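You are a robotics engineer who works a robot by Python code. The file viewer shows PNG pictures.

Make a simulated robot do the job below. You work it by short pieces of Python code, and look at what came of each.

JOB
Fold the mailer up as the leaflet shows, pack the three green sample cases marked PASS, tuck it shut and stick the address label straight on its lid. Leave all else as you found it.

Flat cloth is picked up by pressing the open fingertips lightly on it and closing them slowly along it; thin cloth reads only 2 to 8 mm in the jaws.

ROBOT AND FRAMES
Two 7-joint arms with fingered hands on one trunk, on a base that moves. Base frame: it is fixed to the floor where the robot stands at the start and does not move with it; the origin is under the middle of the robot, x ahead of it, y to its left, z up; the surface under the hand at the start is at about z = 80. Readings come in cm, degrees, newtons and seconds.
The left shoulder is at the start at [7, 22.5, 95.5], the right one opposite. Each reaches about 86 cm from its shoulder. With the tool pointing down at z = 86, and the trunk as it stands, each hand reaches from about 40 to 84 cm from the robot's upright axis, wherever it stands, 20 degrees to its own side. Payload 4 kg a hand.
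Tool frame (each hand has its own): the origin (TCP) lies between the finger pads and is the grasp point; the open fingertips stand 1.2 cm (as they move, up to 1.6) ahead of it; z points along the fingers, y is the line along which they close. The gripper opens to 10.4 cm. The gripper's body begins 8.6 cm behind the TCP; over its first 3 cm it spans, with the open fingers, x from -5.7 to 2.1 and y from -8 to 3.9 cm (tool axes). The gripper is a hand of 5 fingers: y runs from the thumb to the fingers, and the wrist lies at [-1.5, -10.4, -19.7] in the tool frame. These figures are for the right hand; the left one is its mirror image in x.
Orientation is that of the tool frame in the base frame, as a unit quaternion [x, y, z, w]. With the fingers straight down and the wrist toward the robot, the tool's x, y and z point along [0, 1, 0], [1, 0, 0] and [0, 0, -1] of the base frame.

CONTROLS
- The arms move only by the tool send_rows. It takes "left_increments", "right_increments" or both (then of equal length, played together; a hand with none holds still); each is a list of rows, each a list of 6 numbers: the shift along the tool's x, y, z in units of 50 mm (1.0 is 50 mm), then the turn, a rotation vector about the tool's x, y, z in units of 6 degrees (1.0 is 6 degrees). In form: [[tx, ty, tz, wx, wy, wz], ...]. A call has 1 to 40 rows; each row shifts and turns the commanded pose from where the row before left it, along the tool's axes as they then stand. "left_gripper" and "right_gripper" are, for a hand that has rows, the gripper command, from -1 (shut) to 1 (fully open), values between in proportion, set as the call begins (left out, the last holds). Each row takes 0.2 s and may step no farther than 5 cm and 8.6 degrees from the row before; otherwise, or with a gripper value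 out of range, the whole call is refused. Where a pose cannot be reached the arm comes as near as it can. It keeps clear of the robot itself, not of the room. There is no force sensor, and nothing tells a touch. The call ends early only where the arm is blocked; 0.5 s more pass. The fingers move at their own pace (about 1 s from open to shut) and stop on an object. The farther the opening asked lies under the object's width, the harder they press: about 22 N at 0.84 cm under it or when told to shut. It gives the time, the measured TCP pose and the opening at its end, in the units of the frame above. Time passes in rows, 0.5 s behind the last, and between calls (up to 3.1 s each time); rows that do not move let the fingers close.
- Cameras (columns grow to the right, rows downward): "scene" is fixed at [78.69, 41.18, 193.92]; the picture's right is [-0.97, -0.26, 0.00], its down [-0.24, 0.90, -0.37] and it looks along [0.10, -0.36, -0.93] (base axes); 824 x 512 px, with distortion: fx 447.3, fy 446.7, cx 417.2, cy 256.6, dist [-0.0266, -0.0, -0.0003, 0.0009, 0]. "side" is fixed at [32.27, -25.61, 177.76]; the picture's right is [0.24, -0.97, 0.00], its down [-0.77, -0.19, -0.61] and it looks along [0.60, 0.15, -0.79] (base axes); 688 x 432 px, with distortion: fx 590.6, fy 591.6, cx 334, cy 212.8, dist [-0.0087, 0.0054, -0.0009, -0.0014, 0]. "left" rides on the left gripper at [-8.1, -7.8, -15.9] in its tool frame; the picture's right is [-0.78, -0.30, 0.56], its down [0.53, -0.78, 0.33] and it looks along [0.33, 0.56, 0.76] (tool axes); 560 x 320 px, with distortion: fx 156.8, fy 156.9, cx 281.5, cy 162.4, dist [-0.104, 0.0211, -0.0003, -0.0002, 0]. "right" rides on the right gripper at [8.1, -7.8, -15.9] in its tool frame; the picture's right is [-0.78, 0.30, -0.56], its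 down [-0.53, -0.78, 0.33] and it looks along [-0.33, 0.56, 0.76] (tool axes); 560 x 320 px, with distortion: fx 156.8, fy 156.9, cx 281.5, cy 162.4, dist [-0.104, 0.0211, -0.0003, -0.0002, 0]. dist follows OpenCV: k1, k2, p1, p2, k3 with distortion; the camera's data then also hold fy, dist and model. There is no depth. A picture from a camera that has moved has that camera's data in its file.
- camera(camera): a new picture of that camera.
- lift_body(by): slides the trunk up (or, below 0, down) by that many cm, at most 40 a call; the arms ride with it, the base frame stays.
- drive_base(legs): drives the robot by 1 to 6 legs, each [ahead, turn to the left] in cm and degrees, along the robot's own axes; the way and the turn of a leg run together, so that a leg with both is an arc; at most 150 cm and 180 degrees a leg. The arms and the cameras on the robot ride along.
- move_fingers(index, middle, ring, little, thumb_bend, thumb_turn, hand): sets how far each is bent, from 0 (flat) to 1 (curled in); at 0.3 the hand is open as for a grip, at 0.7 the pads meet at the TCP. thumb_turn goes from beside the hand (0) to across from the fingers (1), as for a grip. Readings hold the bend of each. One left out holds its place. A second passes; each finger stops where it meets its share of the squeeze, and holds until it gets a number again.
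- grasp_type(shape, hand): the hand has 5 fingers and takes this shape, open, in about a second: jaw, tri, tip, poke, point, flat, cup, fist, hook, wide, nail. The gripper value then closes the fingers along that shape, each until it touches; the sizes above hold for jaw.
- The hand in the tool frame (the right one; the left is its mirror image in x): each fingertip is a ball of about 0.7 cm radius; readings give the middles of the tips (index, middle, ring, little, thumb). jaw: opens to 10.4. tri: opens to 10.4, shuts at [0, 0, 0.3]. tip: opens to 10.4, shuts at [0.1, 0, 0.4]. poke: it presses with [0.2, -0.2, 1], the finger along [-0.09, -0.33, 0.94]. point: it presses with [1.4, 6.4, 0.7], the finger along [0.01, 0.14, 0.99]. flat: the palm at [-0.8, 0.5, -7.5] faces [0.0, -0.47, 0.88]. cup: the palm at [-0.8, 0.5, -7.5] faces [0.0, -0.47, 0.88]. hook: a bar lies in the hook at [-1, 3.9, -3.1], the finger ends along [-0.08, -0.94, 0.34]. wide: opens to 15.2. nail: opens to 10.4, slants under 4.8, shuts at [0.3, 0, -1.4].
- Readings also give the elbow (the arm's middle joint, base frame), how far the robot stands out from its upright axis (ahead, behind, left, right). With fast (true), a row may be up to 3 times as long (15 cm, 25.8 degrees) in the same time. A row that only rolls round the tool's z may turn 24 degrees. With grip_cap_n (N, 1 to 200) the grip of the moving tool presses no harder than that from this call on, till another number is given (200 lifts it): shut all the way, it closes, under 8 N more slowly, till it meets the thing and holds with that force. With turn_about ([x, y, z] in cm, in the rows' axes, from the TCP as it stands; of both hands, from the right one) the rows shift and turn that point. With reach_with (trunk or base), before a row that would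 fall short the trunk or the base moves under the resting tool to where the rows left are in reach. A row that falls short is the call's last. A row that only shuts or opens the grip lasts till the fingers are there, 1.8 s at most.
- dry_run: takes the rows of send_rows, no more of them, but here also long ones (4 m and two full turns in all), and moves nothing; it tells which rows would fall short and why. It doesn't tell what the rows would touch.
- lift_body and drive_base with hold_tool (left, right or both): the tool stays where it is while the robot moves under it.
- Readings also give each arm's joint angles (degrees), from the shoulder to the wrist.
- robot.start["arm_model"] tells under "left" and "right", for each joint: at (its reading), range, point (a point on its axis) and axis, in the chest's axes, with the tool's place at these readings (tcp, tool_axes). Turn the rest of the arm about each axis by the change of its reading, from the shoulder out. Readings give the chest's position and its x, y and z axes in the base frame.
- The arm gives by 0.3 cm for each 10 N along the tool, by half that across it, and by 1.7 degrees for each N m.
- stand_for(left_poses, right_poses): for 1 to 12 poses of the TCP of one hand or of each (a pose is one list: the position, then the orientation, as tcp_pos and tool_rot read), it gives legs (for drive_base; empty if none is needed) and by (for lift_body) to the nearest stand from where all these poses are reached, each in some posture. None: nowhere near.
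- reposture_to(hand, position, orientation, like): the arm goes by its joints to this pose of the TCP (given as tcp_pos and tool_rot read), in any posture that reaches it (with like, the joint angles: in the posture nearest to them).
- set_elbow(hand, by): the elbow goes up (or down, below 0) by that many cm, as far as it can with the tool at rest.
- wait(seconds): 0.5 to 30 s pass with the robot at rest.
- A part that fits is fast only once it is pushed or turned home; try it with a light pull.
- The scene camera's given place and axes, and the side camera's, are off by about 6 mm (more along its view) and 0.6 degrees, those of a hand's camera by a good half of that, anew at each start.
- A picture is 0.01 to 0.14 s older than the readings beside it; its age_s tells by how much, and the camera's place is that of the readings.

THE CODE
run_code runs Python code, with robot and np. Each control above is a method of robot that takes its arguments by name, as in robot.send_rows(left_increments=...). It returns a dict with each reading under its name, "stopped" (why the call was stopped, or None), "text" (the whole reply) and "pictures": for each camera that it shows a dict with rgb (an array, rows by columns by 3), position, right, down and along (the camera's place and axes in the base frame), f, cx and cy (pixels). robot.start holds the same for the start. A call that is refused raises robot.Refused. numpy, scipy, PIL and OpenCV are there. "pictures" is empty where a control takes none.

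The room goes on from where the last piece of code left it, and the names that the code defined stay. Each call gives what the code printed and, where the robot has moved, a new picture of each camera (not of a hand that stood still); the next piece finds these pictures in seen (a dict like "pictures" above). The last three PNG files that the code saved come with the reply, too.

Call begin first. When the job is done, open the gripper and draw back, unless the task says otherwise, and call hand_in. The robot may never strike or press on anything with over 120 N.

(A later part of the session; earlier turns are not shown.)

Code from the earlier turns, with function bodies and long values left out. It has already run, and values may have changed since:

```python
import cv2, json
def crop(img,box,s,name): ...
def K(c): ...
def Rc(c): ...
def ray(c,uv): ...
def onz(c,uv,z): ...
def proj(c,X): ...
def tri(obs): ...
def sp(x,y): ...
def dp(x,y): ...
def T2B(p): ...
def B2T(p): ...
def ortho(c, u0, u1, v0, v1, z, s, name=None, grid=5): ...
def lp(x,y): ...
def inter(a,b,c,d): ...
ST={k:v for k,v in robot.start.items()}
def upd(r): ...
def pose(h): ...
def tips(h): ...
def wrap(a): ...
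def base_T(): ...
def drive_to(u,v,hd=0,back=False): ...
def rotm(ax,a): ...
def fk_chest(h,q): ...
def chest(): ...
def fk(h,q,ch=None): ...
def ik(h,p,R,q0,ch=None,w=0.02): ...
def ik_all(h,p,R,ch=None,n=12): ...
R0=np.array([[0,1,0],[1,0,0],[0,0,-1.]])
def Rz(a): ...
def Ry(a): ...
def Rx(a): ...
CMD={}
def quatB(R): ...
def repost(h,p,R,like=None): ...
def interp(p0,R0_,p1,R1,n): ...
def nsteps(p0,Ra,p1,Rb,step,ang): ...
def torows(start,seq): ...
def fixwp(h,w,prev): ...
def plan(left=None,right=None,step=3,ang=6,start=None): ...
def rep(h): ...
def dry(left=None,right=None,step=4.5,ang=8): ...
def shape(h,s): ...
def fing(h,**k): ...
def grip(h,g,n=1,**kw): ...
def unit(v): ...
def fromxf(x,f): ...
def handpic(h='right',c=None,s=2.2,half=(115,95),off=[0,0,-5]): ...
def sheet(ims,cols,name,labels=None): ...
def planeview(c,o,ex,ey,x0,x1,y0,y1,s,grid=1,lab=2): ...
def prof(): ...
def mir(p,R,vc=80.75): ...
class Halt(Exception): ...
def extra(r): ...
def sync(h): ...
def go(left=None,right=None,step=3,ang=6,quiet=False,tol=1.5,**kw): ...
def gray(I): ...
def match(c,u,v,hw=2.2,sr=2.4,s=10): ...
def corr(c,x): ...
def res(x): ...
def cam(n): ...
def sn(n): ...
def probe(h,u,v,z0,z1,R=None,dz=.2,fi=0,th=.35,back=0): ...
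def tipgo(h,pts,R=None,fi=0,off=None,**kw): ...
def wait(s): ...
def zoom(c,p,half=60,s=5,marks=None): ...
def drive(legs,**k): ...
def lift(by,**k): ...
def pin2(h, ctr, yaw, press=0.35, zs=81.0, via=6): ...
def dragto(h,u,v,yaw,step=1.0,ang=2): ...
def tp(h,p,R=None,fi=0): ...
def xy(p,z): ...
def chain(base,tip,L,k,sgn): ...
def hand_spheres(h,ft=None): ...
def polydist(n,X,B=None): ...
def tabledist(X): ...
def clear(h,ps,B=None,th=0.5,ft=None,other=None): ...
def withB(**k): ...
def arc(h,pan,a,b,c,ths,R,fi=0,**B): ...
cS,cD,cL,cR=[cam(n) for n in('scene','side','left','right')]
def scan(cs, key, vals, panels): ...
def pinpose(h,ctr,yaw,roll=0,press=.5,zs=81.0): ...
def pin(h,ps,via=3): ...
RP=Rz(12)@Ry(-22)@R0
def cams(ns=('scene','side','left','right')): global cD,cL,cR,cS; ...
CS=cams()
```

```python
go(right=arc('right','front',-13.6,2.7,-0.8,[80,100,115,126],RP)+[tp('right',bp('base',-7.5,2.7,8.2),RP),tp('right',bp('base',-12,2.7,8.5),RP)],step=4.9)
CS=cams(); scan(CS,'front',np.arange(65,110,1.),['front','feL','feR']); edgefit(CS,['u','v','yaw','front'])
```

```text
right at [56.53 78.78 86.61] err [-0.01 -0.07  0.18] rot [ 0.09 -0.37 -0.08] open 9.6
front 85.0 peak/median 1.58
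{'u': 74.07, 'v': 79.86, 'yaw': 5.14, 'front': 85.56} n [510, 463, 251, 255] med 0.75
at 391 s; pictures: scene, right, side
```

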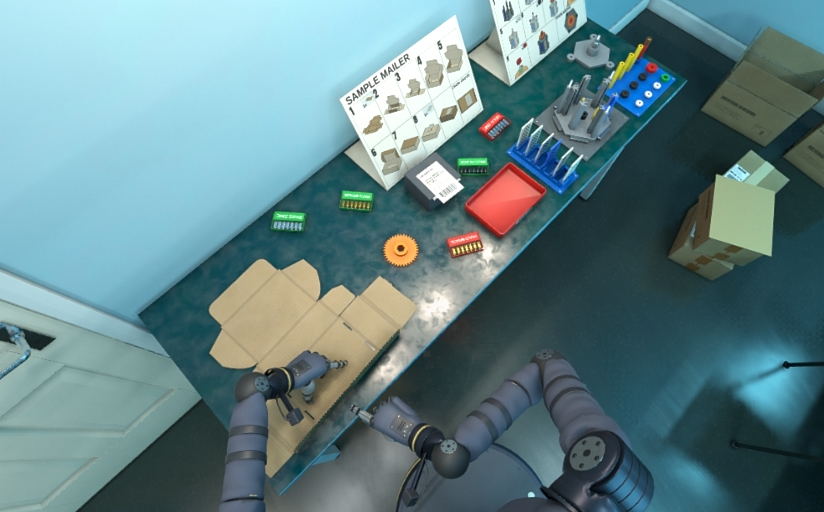

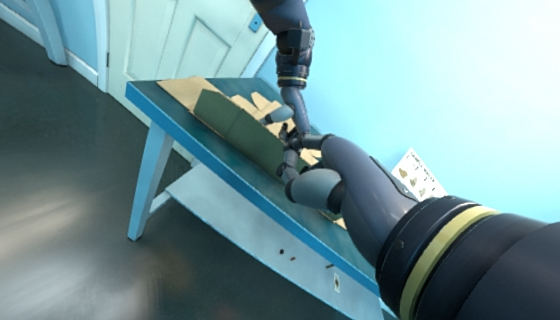

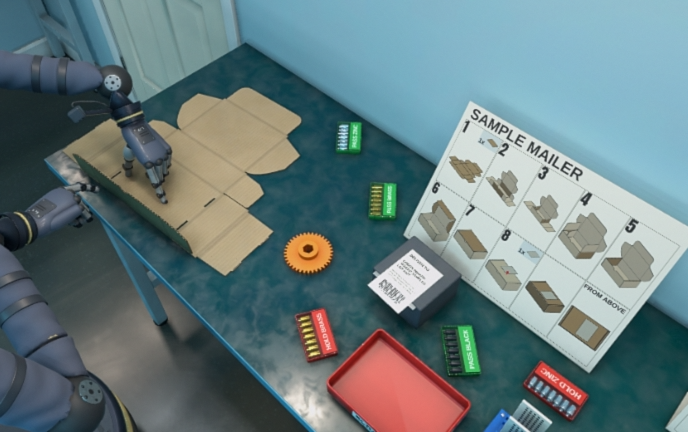

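```python
go(left=[CMD['left'][0]+[0,0,10],([70,108,100],Rz(-45)@R0)],right=[([58,76,95],Rz(5)@R0)])
shape('right','jaw'); grip('right',-.2,n=5)
def wallgrip(pan,a,b,flip=False,B=None):
    # tool z runs down the wall (towards its crease), tool y along the inner normal
    Rp,t=ptf(pan,B); o,ax=PAN[pan][1]; zdir=-Rp@np.cross([0,0,1],[ax[0],ax[1],0]); y=Rp[:,2]*(-1 if flip else 1)
    return bp(pan,a,b,0,B),np.c_[np.cross(y,zdir),y,zdir]
G=wallgrip('front',-11.9,1.0); print(G[0],G[1].round(2)); print(clear('right',G))
go(right=[(G[0]-7*G[1][:,2],G[1]),G],step=2)
grip('right',-1,n=6,grip_cap_n=200); print(ST['right_fingertips'],ST['right_opening'])
CS=cams(); edgefit(CS,['u','v','yaw','front'])
```

```text
left at [ 70.12 108.05  99.82] err [ 0.12  0.05 -0.18] rot [-0.23  0.11 -0.05] open 9.74
right at [57.86 76.02 95.14] err [-0.14  0.02  0.14] rot [-0.11 -0.2  -0.07] open 9.6
[66.26 80.16 84.79] [[-0.09  0.99  0.08]
 [ 1.    0.09  0.01]
 [ 0.    0.08 -1.  ]]
{}
right at [66.03 79.82 84.76] err [-0.23 -0.34 -0.03] rot [ 0.06  0.05 -0.24] open 4.25
[[0.25, 0.55, 0.33], [-1.12, 0.44, 0.48], [-2.76, 0.3, 0.06], [-4.32, 0.17, -1.25], [0.09, -0.79, 0.17]] 0.0
{'u': 74.3, 'v': 79.43, 'yaw': 1.64, 'front': 78.99} n [597, 523, 332, 341] med 0.7
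at 410 s; pictures: scene, right, left, side
```

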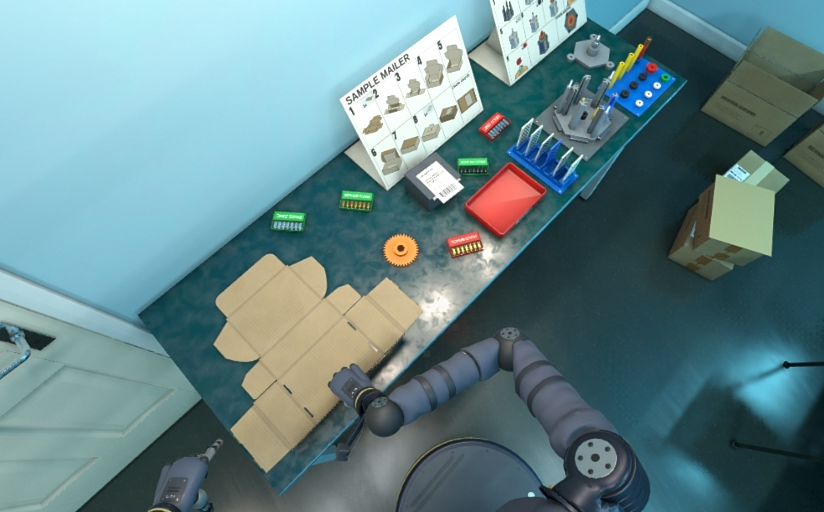

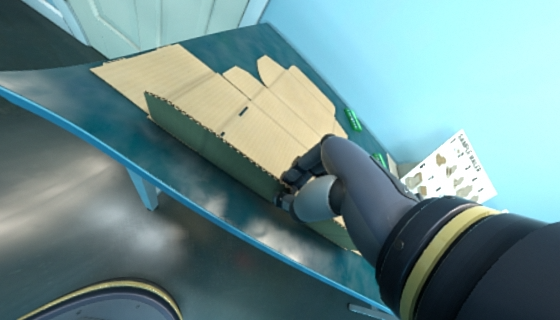

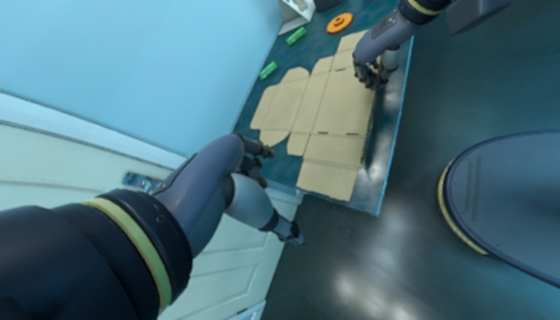

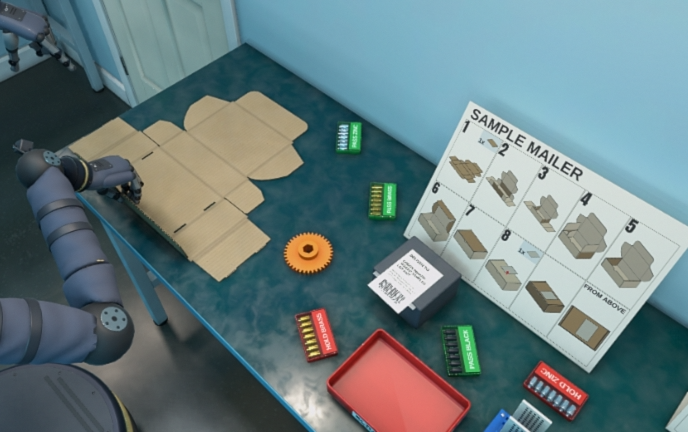

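```python
def dragto(h,u,v,yaw,step=1.0,ang=2.5,n=4):
    p,R=CMD[h]; c0=np.array([BX['u'],BX['v'],0]); c1=np.array([u,v,0]); wp=[]
    for t in np.linspace(0,1,n+1)[1:]:
        dR=Rz((yaw-BX['yaw'])*t); wp.append((c0+(c1-c0)*t+dR@(p-c0),dR@R))
    go(**{h:wp},step=step,ang=ang); BX.update(u=u,v=v,yaw=yaw)
def fitpose(cs,panels=None,dy=(-6,6.1,1.5)):
    scan(cs,'yaw',BX['yaw']+np.arange(*dy),panels or list(PAN)); edgefit(cs,['u','v','yaw'],panels,rng=(8,6,4,3,2,2))
dragto('right',74.5,80.5,20)
CS=cams(); fitpose(CS[:2])
dragto('right',74.5,81.5,45)
CS=cams(); fitpose(CS[:2]); edgefit(CS,['u','v','yaw','front'])
view(cS,size=700).save('a.png')
```

```text
right at [66.44 78.45 84.97] err [-0.21 -0.21  0.18] rot [ 0.02 -0.02 -0.08] open 0.0
yaw 15.5 peak/median 1.14
{'u': 74.58, 'v': 78.2, 'yaw': 6.04} n [670, 437] med 0.7
right at [67.7  76.97 84.9 ] err [-0.34  0.1   0.11] rot [ 0.12 -0.15 -0.01] open 0.0
yaw 51.0 peak/median 1.32
{'u': 73.16, 'v': 82.35, 'yaw': 53.22} n [659, 412] med 0.75
{'u': 72.99, 'v': 82.36, 'yaw': 52.96, 'front': 84.45} n [686, 451, 319, 329] med 0.75
at 424 s; pictures: scene, right, side, a.png
```

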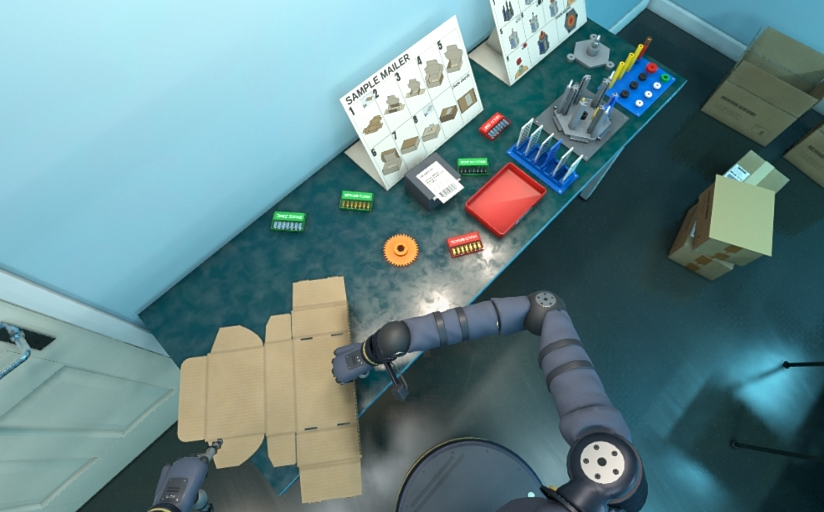

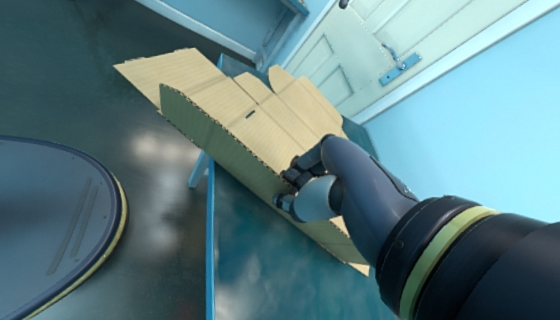

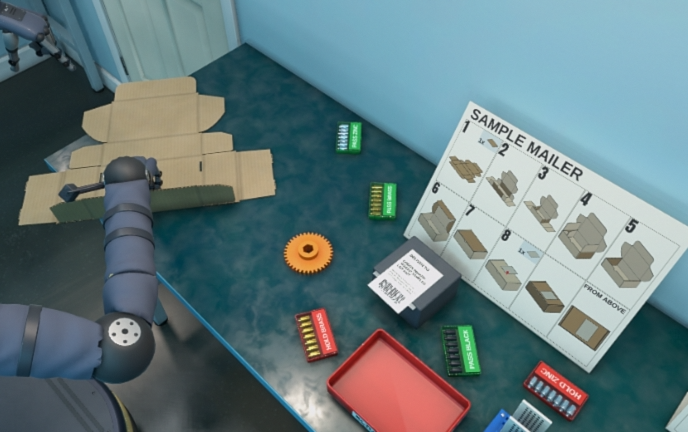

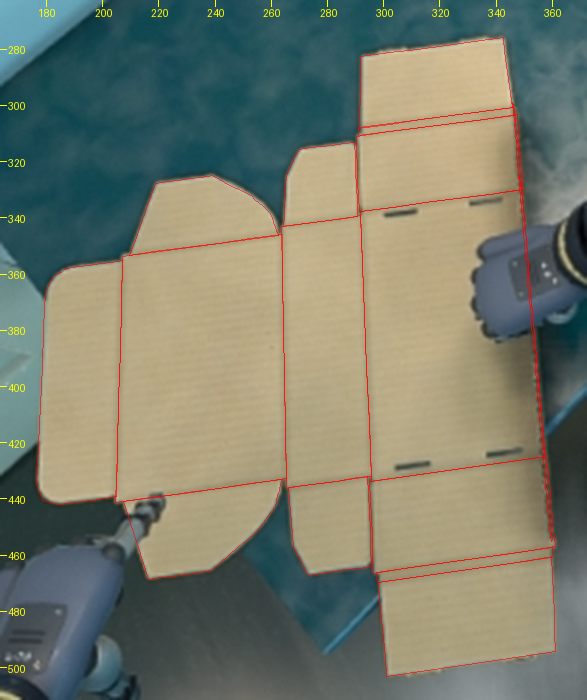

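```python
grip('right',-.3,n=5)
go(right=[CMD['right'][0]+[0,0,9]])
shape('right','tip'); grip('right',0.2,n=5); shape('left','point'); wait(.5)
CS=cams(); edgefit(CS,['u','v','yaw','front'])
PR=pinpose('right',bp('base',1.2,2.0),BX['yaw'],press=.7)
print({k:v for k,v in clear('right',PR,withB(back=75,lid=20)).items() if k[1] not in('base','table')})
RPL=Rz(BX['yaw']-90)@Ry(-25)@R0
for ph in(0,10,30,50,65,78):
    t=bp('tuck',30.6,8.7,-0.9,withB(back=ph)); B=withB(back=ph); print(ph,t,clear('left',tp('left',t,RPL),B,other=PR))
pin('right',PR,via=9)
t0=bp('tuck',30.6,12.5,-2.2)
dry(left=[tp('left',t0+[0,0,12],RPL),tp('left',t0,RPL)]+[tp('left',bp('tuck',30.6,8.7,-0.9,withB(back=ph)),RPL) for ph in(0,30,50,65,78)])
```

```text
right at [67.68 76.7  93.86] err [-0.36 -0.18  0.07] rot [ 0.36 -0.03 -0.31] open 3.78
{'u': 73.07, 'v': 82.26, 'yaw': 52.98, 'front': 82.55} n [689, 350, 391, 409] med 0.7
{}
0 [ 84.55 111.93  79.4 ] {('index3', 'tuck'): -0.8, ('index2', 'tuck'): -0.3}
10 [ 84.43 111.78  83.44] {('index3', 'tuck'): -0.8, ('index2', 'tuck'): -0.3}
30 [ 82.95 109.81  91.12] {('index3', 'tuck'): -0.7, ('index2', 'tuck'): -0.5}
50 [ 79.97 105.87  97.49] {('index3', 'tuck'): -0.8, ('index2', 'tuck'): -0.8}
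65 [ 76.98 101.89 100.95] {('index3', 'tuck'): -0.5, ('index2', 'tuck'): -0.6}
78 [ 74.02  97.96 102.81] {('index3', 'tuck'): -0.1, ('index2', 'tuck'): -0.2}
right pin [74.27 87.51 81.14 69.6  81.26 81.05] err [-0.25  0.02  0.85]
every row is in reach
left fingertips at the last pose, as now bent (base frame): [[113.1, 47.9, 102.6], [111.9, 56.8, 104.7], [113.1, 57.9, 105.1], [114.1, 58.5, 105.5], [111.2, 51.4, 103.6]]
at 441 s; pictures: scene, right, side
```

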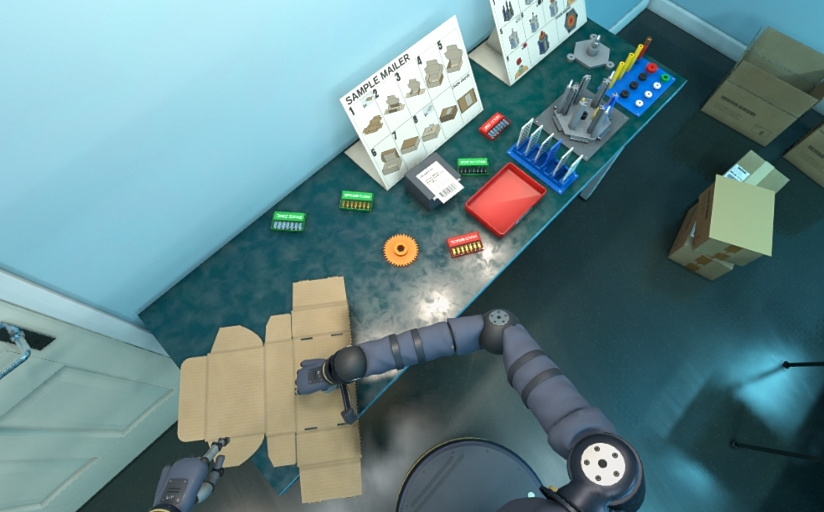

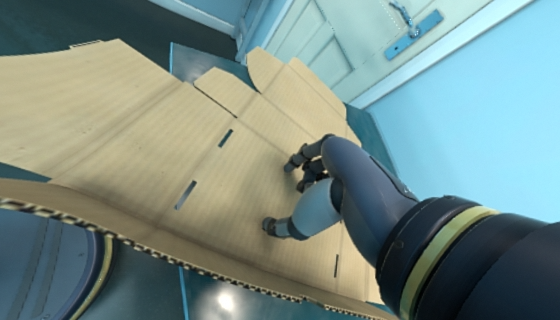

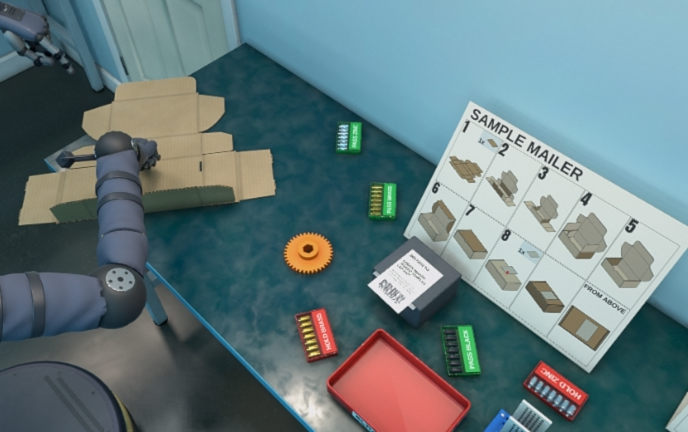

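```python
RPL=Rz(BX['yaw']-90)@Ry(-45)@R0
def chk(h,wps,Bs=None,other=None,skip=(),th=.5):
    for i,w in enumerate(wps):
        B=Bs[i] if Bs else None
        print(i,w[0],{k:v for k,v in clear(h,w,B,th=th,other=other).items() if k[1] not in skip})
t0=bp('tuck',31,12.5,-2.0); t1=bp('tuck',31,8.0,-2.0)
wp=[tp('left',t0+[0,2,12],RPL),tp('left',t0,RPL),tp('left',t1,RPL)]
chk('left',wp)
go(left=wp)
go(left=[tp('left',bp('tuck',30.8,8.0,-1.0,withB(back=ph)),RPL) for ph in range(0,51,5)],step=2)
BX.update(back=40,lid=14)
CS=cams()
def scan2(cs,k1,v1,k2,v2,panels):
    best=None
    import io,contextlib
    res_=[]
    for a in v1:
        for b in v2: res_.append((escore(cs,withB(**{k1:a,k2:b}),panels),a,b))
    s,a,b=max(res_); BX[k1]=float(a);BX[k2]=float(b); print(k1,a,k2,b,'peak/median %.2f'%(s/np.median([r[0] for r in res_])))
_G={}
def blur(c):
    k=id(c['rgb'])
    if k not in _G:
        if len(_G)>12: _G.clear()
        _G[k]=(c['rgb'],cv2.GaussianBlur(c['rgb'].astype(np.float32),(0,0),0.7))
    return _G[k][1]
_S={}
for n in PAN:
    Q=np.array(PAN[n][2],float); A=[];Dd=[]
    for i in range(len(Q)):
        e=Q[(i+1)%len(Q)]-Q[i]; L=np.linalg.norm(e)
        if L>1:
            for t in np.linspace(0,1,int(L/.6)+2)[1:-1]: A.append(np.r_[Q[i]+e*t,0]);Dd.append(np.r_[e/L,0])
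    _S[n]=(np.array(A),np.array(Dd))
def escore(cs,B,panels):
    X=[];X2=[]
    for n in panels:
        R,t=ptf(n,B); X.append(_S[n][0]@R.T+t); X2.append((_S[n][0]+.3*_S[n][1])@R.T+t)
    X=T2B(np.vstack(X));X2=T2B(np.vstack(X2)); tot=0
    for c in cs:
        g=blur(c); uv=proj(c,X); tg=proj(c,X2)-uv; nn=np.c_[-tg[:,1],tg[:,0]]; nn/=np.linalg.norm(nn,axis=1,keepdims=True)+1e-9
        f=lambda a:cv2.remap(g,a[:,:1].astype(np.float32),a[:,1:].astype(np.float32),cv2.INTER_LINEAR,borderMode=cv2.BORDER_REPLICATE)
        tot+=np.minimum(np.abs(f(uv+1.2*nn)-f(uv-1.2*nn)).mean(-1),25).sum()
    return tot
BK=['back','beL','beR','lid','dustL','dustR','tuck']
scan2(CS,'back',np.arange(25,56,1.5),'lid',np.arange(-4,30,2),BK)
edgefit(CS,['u','v','yaw','back','lid','tuck'])
sheet([view(cS,size=700),view(cD,size=700)],2,'a.png')
```

```text
0 [ 79.11 120.34  85.75] {}
1 [ 79.11 118.34  73.75] {}
2 [ 82.7  115.63  73.75] {('index3', 'tuck'): 0.2, ('index2', 'tuck'): -0.1}
left at [ 82.64 115.52  73.75] err [-0.06 -0.11  0.  ] rot [-0.49 -0.18 -0.21] open 0.01
left at [ 78.09 109.24  92.96] err [ 0.05 -0.03 -0.32] rot [-0.56 -0.1  -0.26] open 0.01
back 44.5 lid 12 peak/median 1.49
{'u': 72.92, 'v': 82.37, 'yaw': 52.76, 'back': 45.74, 'lid': 7.48, 'tuck': 9.39} n [695, 435, 134, 293] med 0.52
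at 450 s; pictures: scene, left, side, a.png
```

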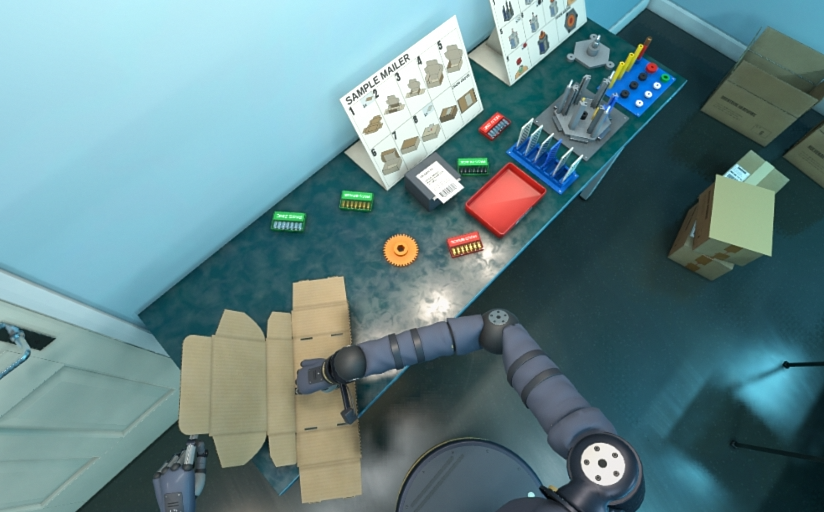

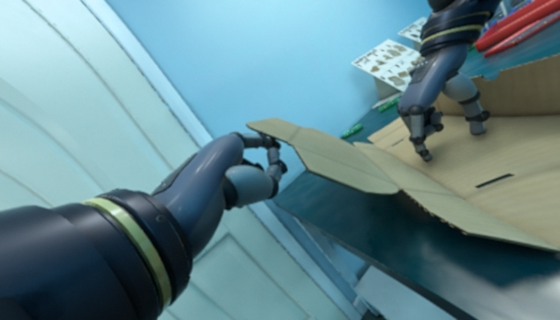

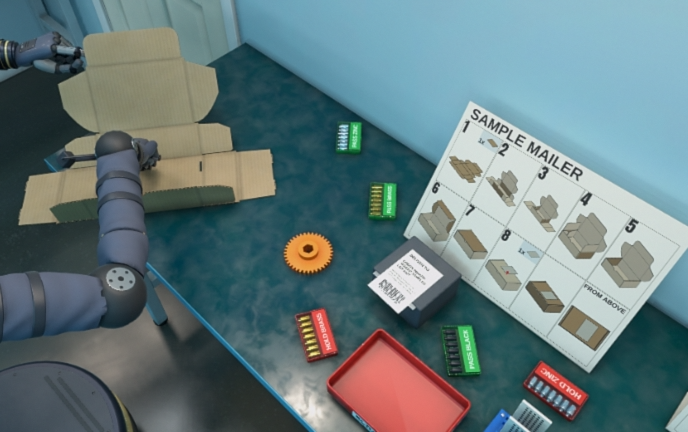

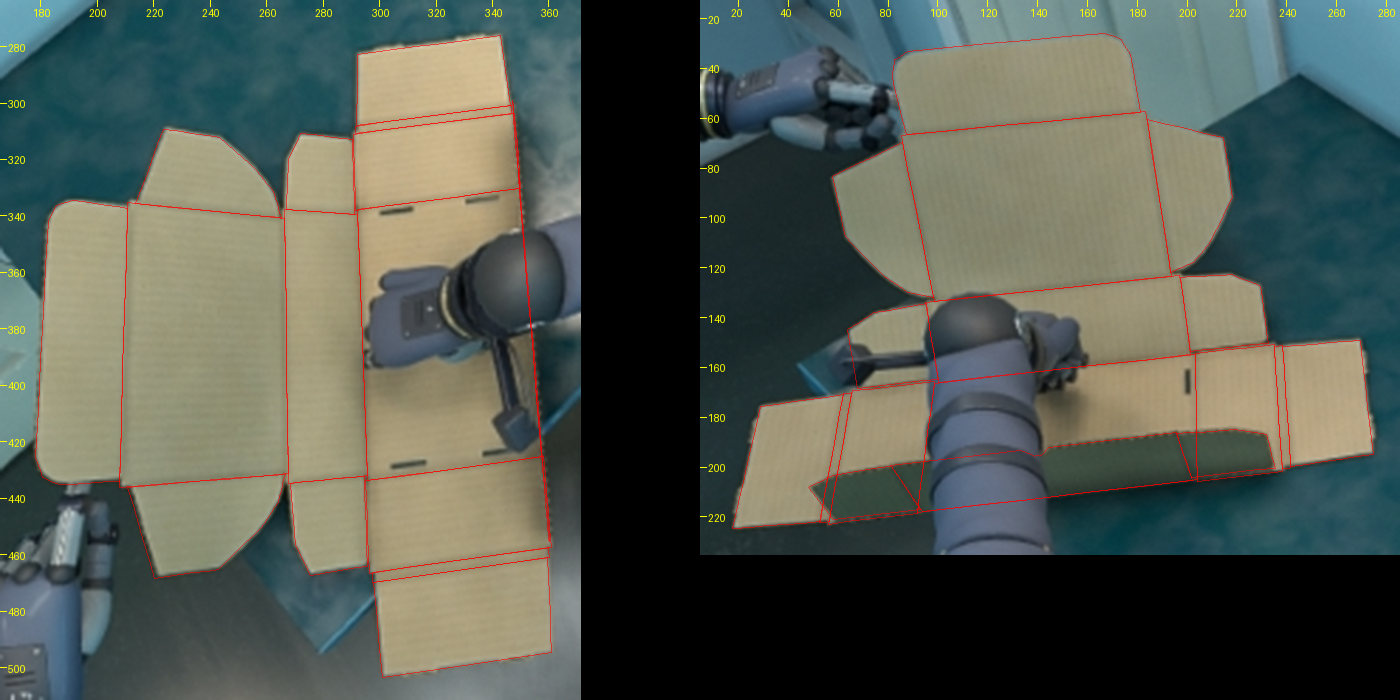

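```python
go(left=[tp('left',bp('tuck',30.5,8.0,-1.0,withB(back=ph,lid=0,tuck=0)),RPL) for ph in range(55,86,5)],step=2)
BX.update(back=80,lid=8,tuck=8)
CS=cams()
scan2(CS,'back',np.arange(66,92,1.5),'lid',np.arange(-4,30,2),BK)
edgefit(CS,['u','v','yaw','back','lid','tuck'])
print({k:v for k,v in clear('right',CMD['right'],th=3).items() if k[1] not in('base','table')})
sheet([view(cS,size=700),view(cD,size=700)],2,'a.png')
```

```text
left at [70.09 99.33 98.59] err [-0.06 -0.02 -0.08] rot [-0.32  0.03 -0.11] open 9.59
back 78.0 lid 8 peak/median 1.62
{'u': 72.95, 'v': 82.31, 'yaw': 52.81, 'back': 77.19, 'lid': 10.13, 'tuck': 3.07} n [545, 344, 180, 242] med 0.52
{('index2', 'back'): 1.5, ('middle2', 'back'): 2.5, ('index3', 'back'): 1.5, ('index1', 'back'): 2.1, ('middle1', 'back'): 2.5}
at 453 s; pictures: scene, left, side, a.png
```

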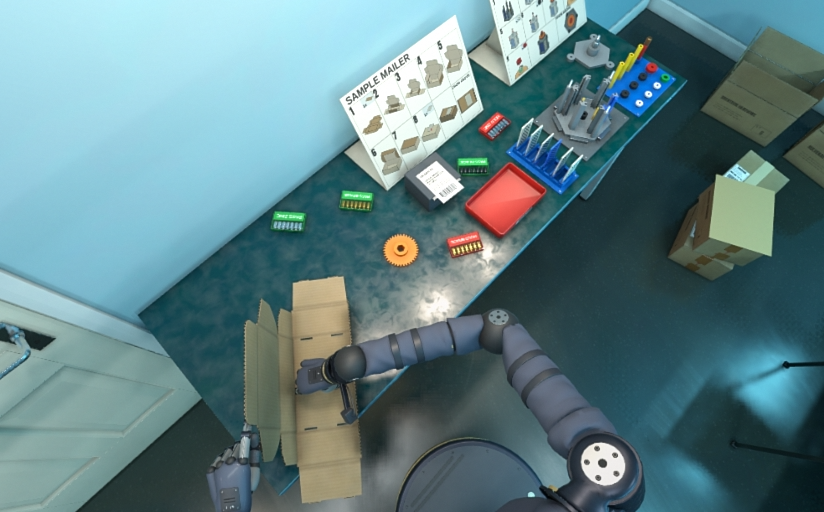

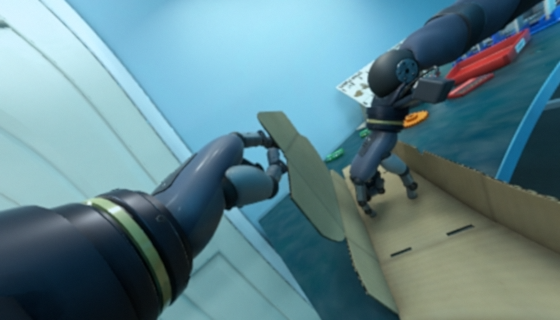

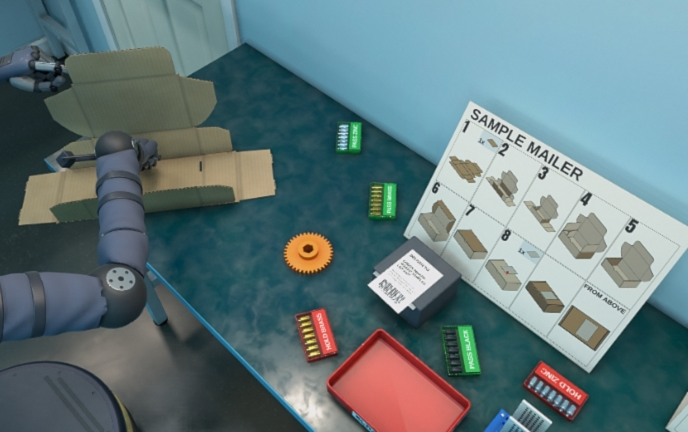

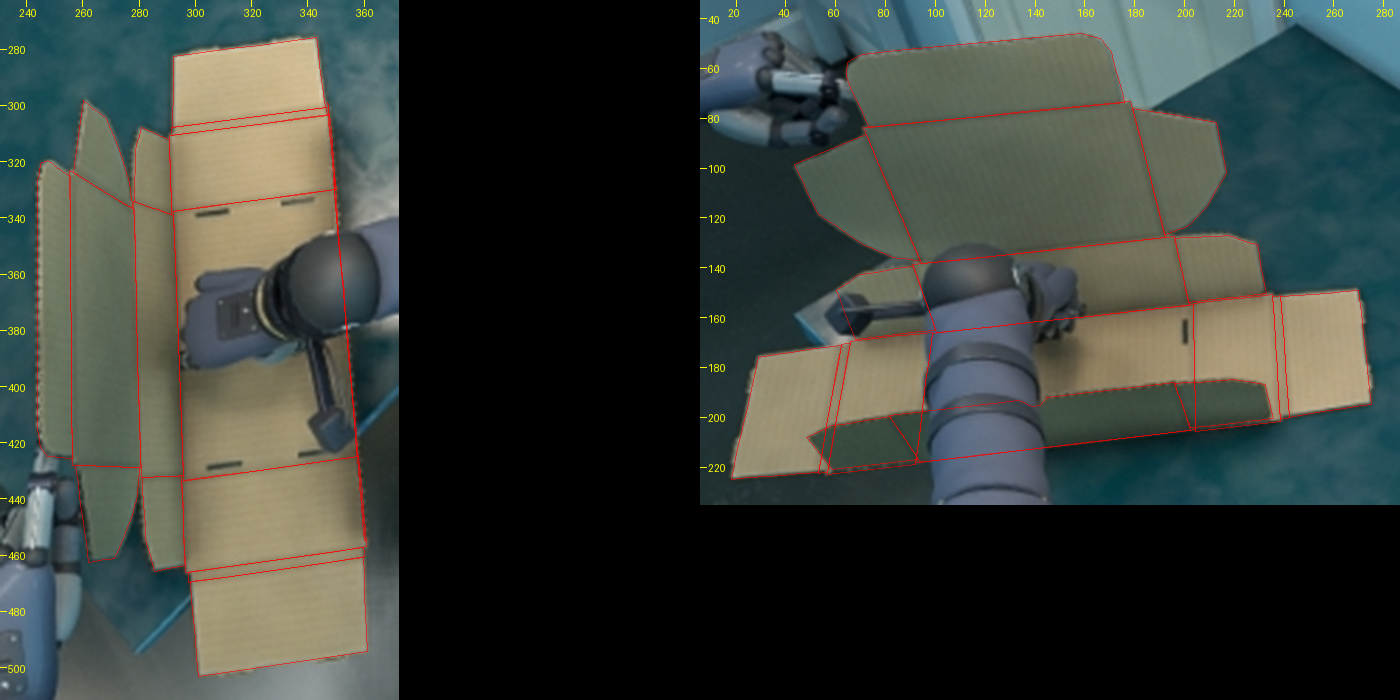

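```python
t=tips('left')[0]; bdir=Rz(BX['yaw'])@np.array([0,1.,0]); adir=Rz(BX['yaw'])@np.array([1.,0,0])
go(left=[tp('left',bp('tuck',30.5,9.0,-1.0,withB(back=60,lid=0,tuck=0)),RPL),tp('left',bp('tuck',30.5,13,-1.0,withB(back=45,lid=0,tuck=0)),RPL)],step=4.5)
CS=cams()
BX.update(tuck=0)
scan2(CS,'back',np.arange(40,76,1.5),'lid',np.arange(-6,12,2),BK)
edgefit(CS,['u','v','yaw','back','lid','tuck','front'])
go(right=[CMD['right'][0]+[0,0,10]])
drive([[10,0]])
PR=pinpose('right',bp('base',0.5,-22.5),BX['yaw']+25,press=.8)
for b in(90,110,125): print(b,{k:v for k,v in clear('right',PR,withB(back=b,lid=12),th=1.5).items() if k[1] not in('inR','rimR','outR','table')})
dry(right=[(PR[0]+[0,0,10],PR[1]),PR])
```

```text
left at [ 74.66 113.42  91.19] err [-0.04  0.1  -0.2 ] rot [-0.41 -0.11 -0.2 ] open 0.01
back 40.0 lid -6 peak/median 1.76
{'u': 72.91, 'v': 82.27, 'yaw': 52.89, 'back': 35.38, 'lid': -2.12, 'tuck': 1.18, 'front': 83.3} n [671, 422, 206, 382] med 0.7
right at [71.92 84.26 90.74] err [-0.33 -0.18  0.12] rot [ 0.03 -0.06 -0.22] open 6.52
base [25.13 81.53  1.9 ] []
90 {}
110 {}
125 {('index2', 'beR'): 1.1, ('index1', 'beR'): 1.1}
every row is in reach
right fingertips at the last pose, as now bent (base frame): [[116.1, 17.1, 80.2], [113.9, 13.3, 85.3], [114.9, 12.0, 86.1], [115.6, 11.2, 86.7], [110.9, 11.4, 80.2]]
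at 461 s; pictures: scene, right, left, side
```

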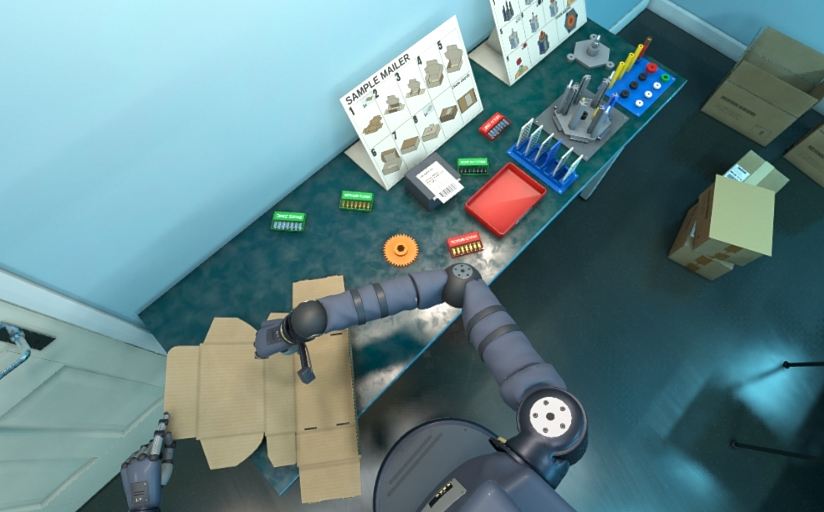

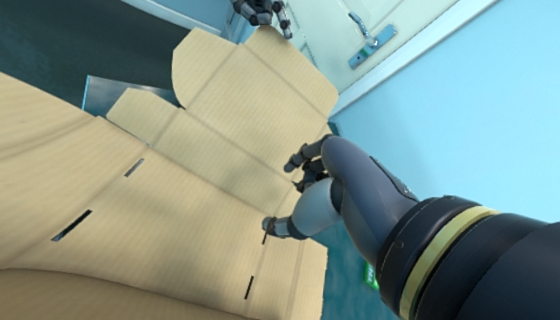

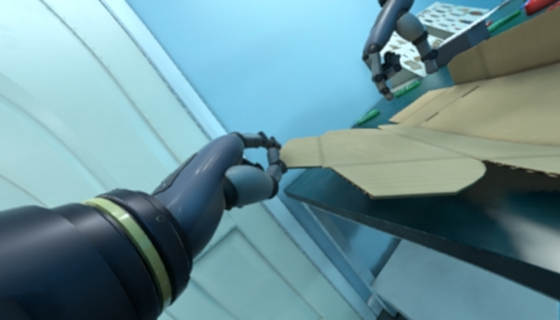

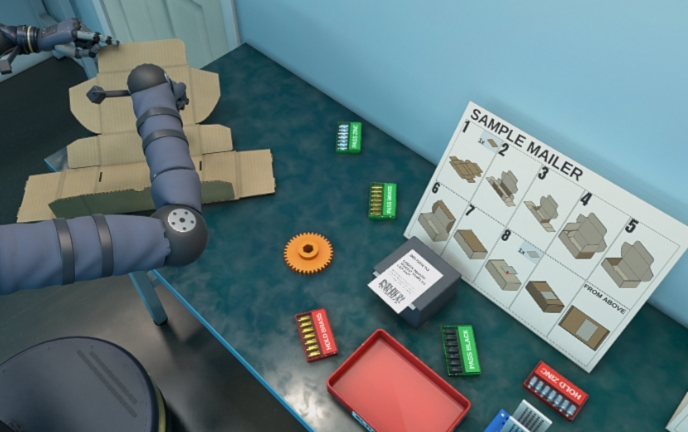

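```python
print(tips('left')[0],clear('left',CMD['left'],th=2))
go(left=[CMD['left'][0]+[-3,1,2],CMD['left'][0]+[-10,6,2]])
go(right=[CMD['right'][0]+[0,0,4],(PR[0]+[0,0,14],PR[1])])
CS=cams(); edgefit(CS,['u','v','yaw','back','lid','tuck','front'])
PR=pinpose('right',bp('base',0.5,-22.5),BX['yaw']+25,press=.8)
pin('right',PR)
def lidpt(back,lid=0,a=30.5,b=8,c=-1.0): return bp('tuck',a,b,c,withB(back=back,lid=lid,tuck=0))
wp=[tp('left',lidpt(BX['back'],BX['lid'],b=14,c=-2.5),RPL),tp('left',lidpt(BX['back'],BX['lid'],b=8,c=-2.5),RPL)]
chk('left',wp); go(left=wp)
wp=[tp('left',lidpt(b,8),RPL) for b in(35,45,55,65,75,85,95,105,115,122)]
chk('left',wp,[withB(back=b,lid=8,tuck=0) for b in(35,45,55,65,75,85,95,105,115,122)],other=PR)
dry(left=wp)
```

```text
[ 87.6  109.99  95.52] {('thumb3', 'tuck'): -0.2, ('index2', 'tuck'): -0.7, ('middle2', 'tuck'): 2.0, ('thumb2', 'tuck'): 1.3, ('index3', 'tuck'): -0.7, ('index1', 'tuck'): 0.5, ('middle1', 'tuck'): 2.0}
left at [ 74.52 119.64  93.33] err [-0.42 -0.1   0.23] rot [ 0.03 -0.03 -0.1 ] open 0.01
right at [91.14 69.06 94.64] err [-0.05 -0.1   0.09] rot [0.08 0.1  0.09] open 6.52
{'u': 72.66, 'v': 82.23, 'yaw': 52.57, 'back': 34.19, 'lid': -1.13, 'tuck': 2.0, 'front': 84.43} n [646, 356, 253, 645] med 0.51
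right pin [91.73 72.89 81.02 90.02 65.28 81.12] err [0.08 0.14 0.85]
0 [ 75.94 116.78  86.51] {}
1 [ 80.7  113.13  86.51] {}
left at [ 80.43 113.25  86.51] err [-0.27  0.12 -0.  ] rot [-0.09 -0.47  0.12] open 0.01
0 [ 79.22 111.2   90.13] {('index3', 'tuck'): -0.5, ('index2', 'tuck'): -0.6}
1 [ 77.55 109.01  93.08] {('index3', 'tuck'): -0.3, ('index2', 'tuck'): -0.5}
2 [ 75.59 106.46  95.5 ] {('index3', 'tuck'): -0.2, ('index2', 'tuck'): -0.3}
3 [ 73.41 103.6   97.33] {('index3', 'tuck'): -0.0, ('index2', 'tuck'): -0.1}
4 [ 71.07 100.54  98.5 ] {('index3', 'tuck'): 0.1, ('index2', 'tuck'): 0.1}
5 [68.64 97.37 98.99] {('index3', 'tuck'): 0.2, ('index2', 'tuck'): 0.3}
6 [66.19 94.17 98.78] {('index3', 'tuck'): 0.2, ('index2', 'tuck'): 0.4}
7 [63.81 91.05 97.87] {('index3', 'tuck'): 0.2}
8 [61.55 88.11 96.29] {('index3', 'tuck'): 0.2}
9 [60.09 86.2  94.82] {('index3', 'tuck'): 0.2}
left hand would fall short: row 7, 8, 9, 10 (row 7: joint 4 at its end (1 is at the shoulder); short by 1.8 cm and 0.0 degrees; the last pose is in reach with the trunk moved by 5.0 cm; with reach_with the robot looks for a place from which the rows are in reach)
left fingertips at the last pose, as now bent (base frame): [[95.3, 40.3, 99.3], [94.0, 49.4, 98.4], [95.2, 50.6, 98.6], [96.2, 51.3, 98.9], [93.3, 43.9, 99.0]]
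at 471 s; pictures: scene, right, left, side
```

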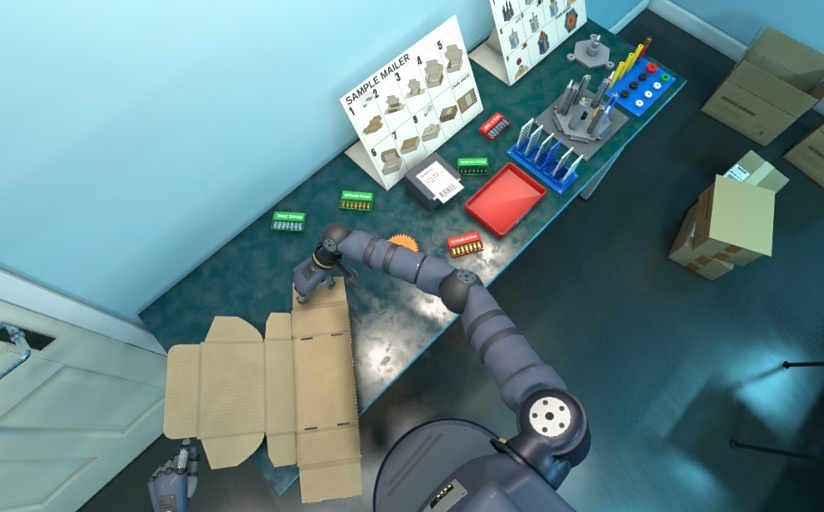

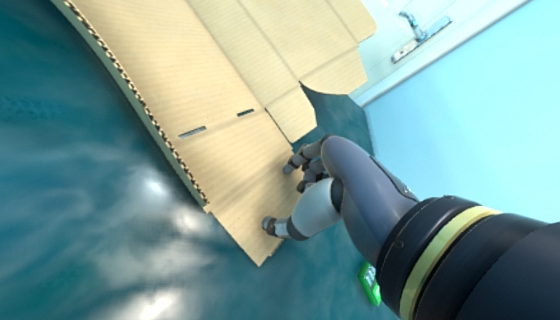

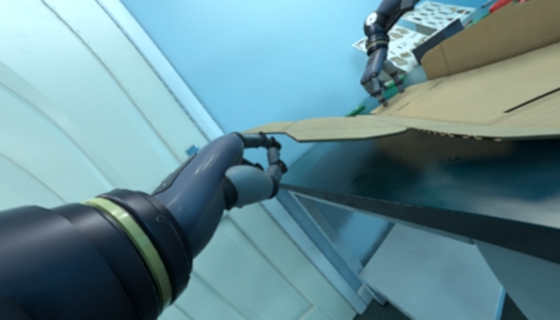

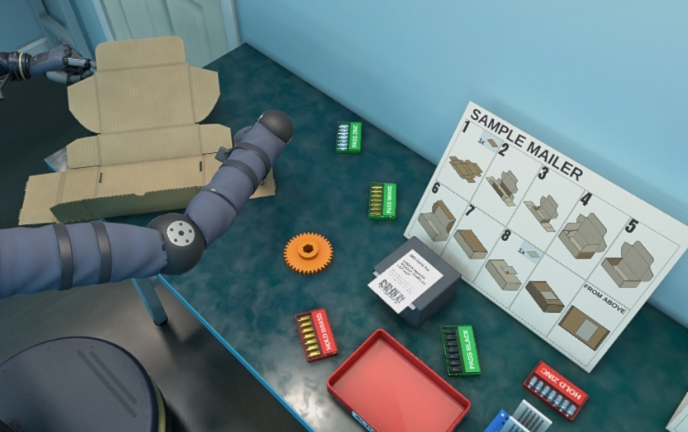

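```python
def RL_(b): return Rz(BX['yaw']-90-np.clip((b-55)/50,0,1)*45)@Ry(-45+np.clip((b-55)/50,0,1)*15)@R0
bs=(35,45,55,65,75,85,95,105,115,124)
wp=[tp('left',lidpt(b,10,b=7.5,c=-.9),RL_(b)) for b in bs]
chk('left',wp[4:],[withB(back=b,lid=10,tuck=0) for b in bs[4:]],other=PR)
d=dry(left=wp)
if d['text'].startswith('every'):
    go(left=wp[:8],step=2)
    BX.update(back=105,lid=10,tuck=3); CS=cams()
    scan2(CS,'back',np.arange(90,115,1.5),'lid',np.arange(0,30,2),BK)
    edgefit(CS,['u','v','yaw','back','lid','tuck'])
    sheet([view(cS,size=700),view(cD,size=700)],2,'a.png')
```

```text
0 [ 72.15 100.73  99.09] {('index3', 'tuck'): 0.1}
1 [70.39 97.92 99.72] {('index3', 'tuck'): 0.1}
2 [68.72 94.98 99.66] {('index3', 'tuck'): 0.1}
3 [67.17 92.02 98.92] {('index3', 'tuck'): 0.1}
4 [64.95 89.11 97.24] {('index3', 'tuck'): 0.1}
5 [63.13 86.73 95.2 ] {('index3', 'tuck'): 0.1}
every row is in reach
left fingertips at the last pose, as now bent (base frame): [[94.4, 39.4, 98.3], [100.0, 46.6, 99.8], [101.6, 46.5, 100.2], [102.8, 46.3, 100.5], [95.6, 43.2, 99.1]]
left at [66.96 92.1  98.98] err [-0.21  0.08  0.06] rot [-0.19 -0.22  0.02] open 9.61
back 102.0 lid 2 peak/median 1.60
{'u': 72.82, 'v': 82.24, 'yaw': 52.77, 'back': 102.56, 'lid': 1.53, 'tuck': 0.15} n [625, 251, 178, 146] med 0.5
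at 475 s; pictures: scene, left, side, a.png
```

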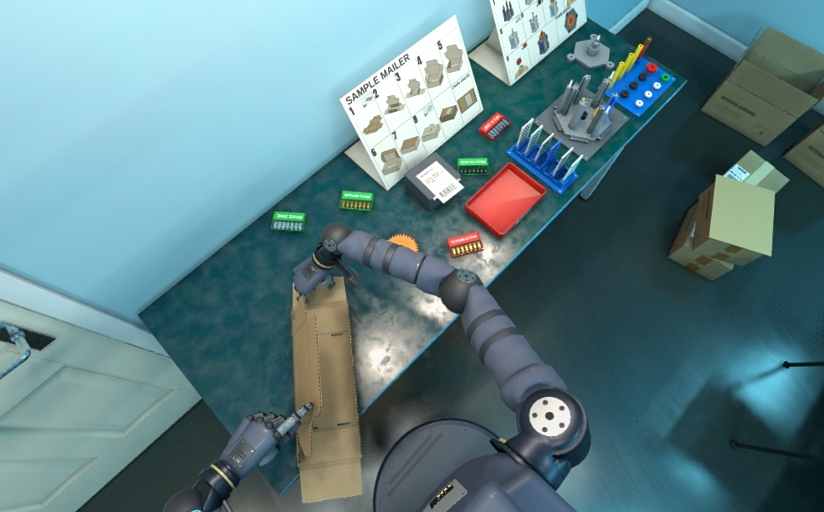

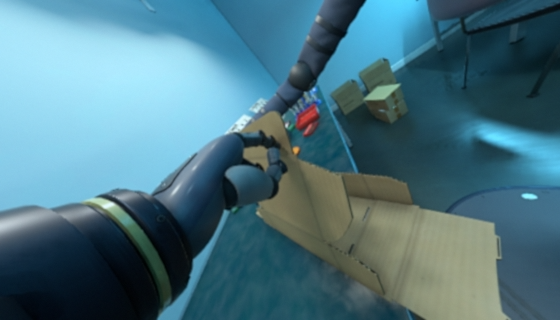

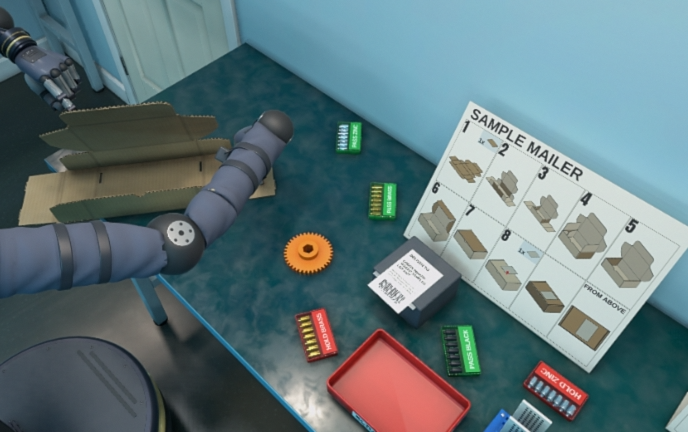

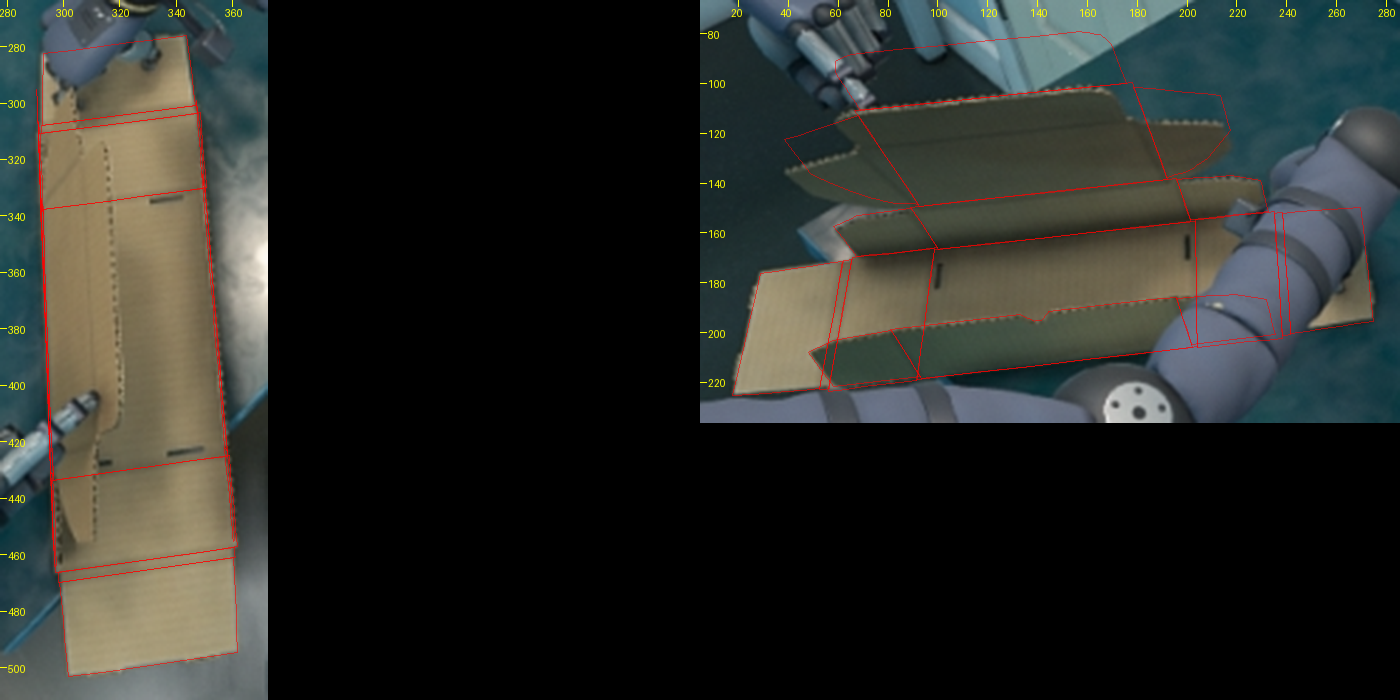

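```python
BX.update(back=103,lid=13,tuck=2); edgefit([cD,cL],['back','lid','tuck'],BK)
go(left=[tp('left',lidpt(b,14,b=7.5,c=-.9),RL_(b)) for b in(112,119,125)],step=2)
BX.update(back=124,lid=14,tuck=2); CS=cams(); edgefit(CS,['back','lid','tuck'],BK)
im1=view(cD,size=700)
go(left=[tp('left',lidpt(b,0,b=7.5,c=-.9),RL_(110)) for b in(120,108,96,84,72,62)],step=4.5)
CS=cams(); BX.update(tuck=0)
scan2([cD,cL,cR],'back',np.arange(55,100,1.5),'lid',np.arange(-6,16,2),BK)
edgefit(CS,['back','lid','tuck'],BK)
sheet([im1,view(cD,size=700)],2,'a.png')
```

```text
{'back': 104.43, 'lid': 11.72, 'tuck': -1.37} n [89, 98] med 0.5
left at [62.3 86.  94.1] err [-0.24  0.19  0.06] rot [-0.26 -0.37 -0.14] open 9.61
{'back': 125.59, 'lid': 14.62, 'tuck': -5.46} n [195, 275, 129, 53] med 0.75
left at [ 78.82 107.62  96.95] err [-0.16  0.17 -0.05] rot [-0.21 -0.15 -0.31] open 9.61
back 83.5 lid -2 peak/median 1.45
{'back': 81.76, 'lid': 0.44, 'tuck': 0.13} n [168, 146, 101, 58] med 0.49
at 479 s; pictures: scene, left, side, a.png
```

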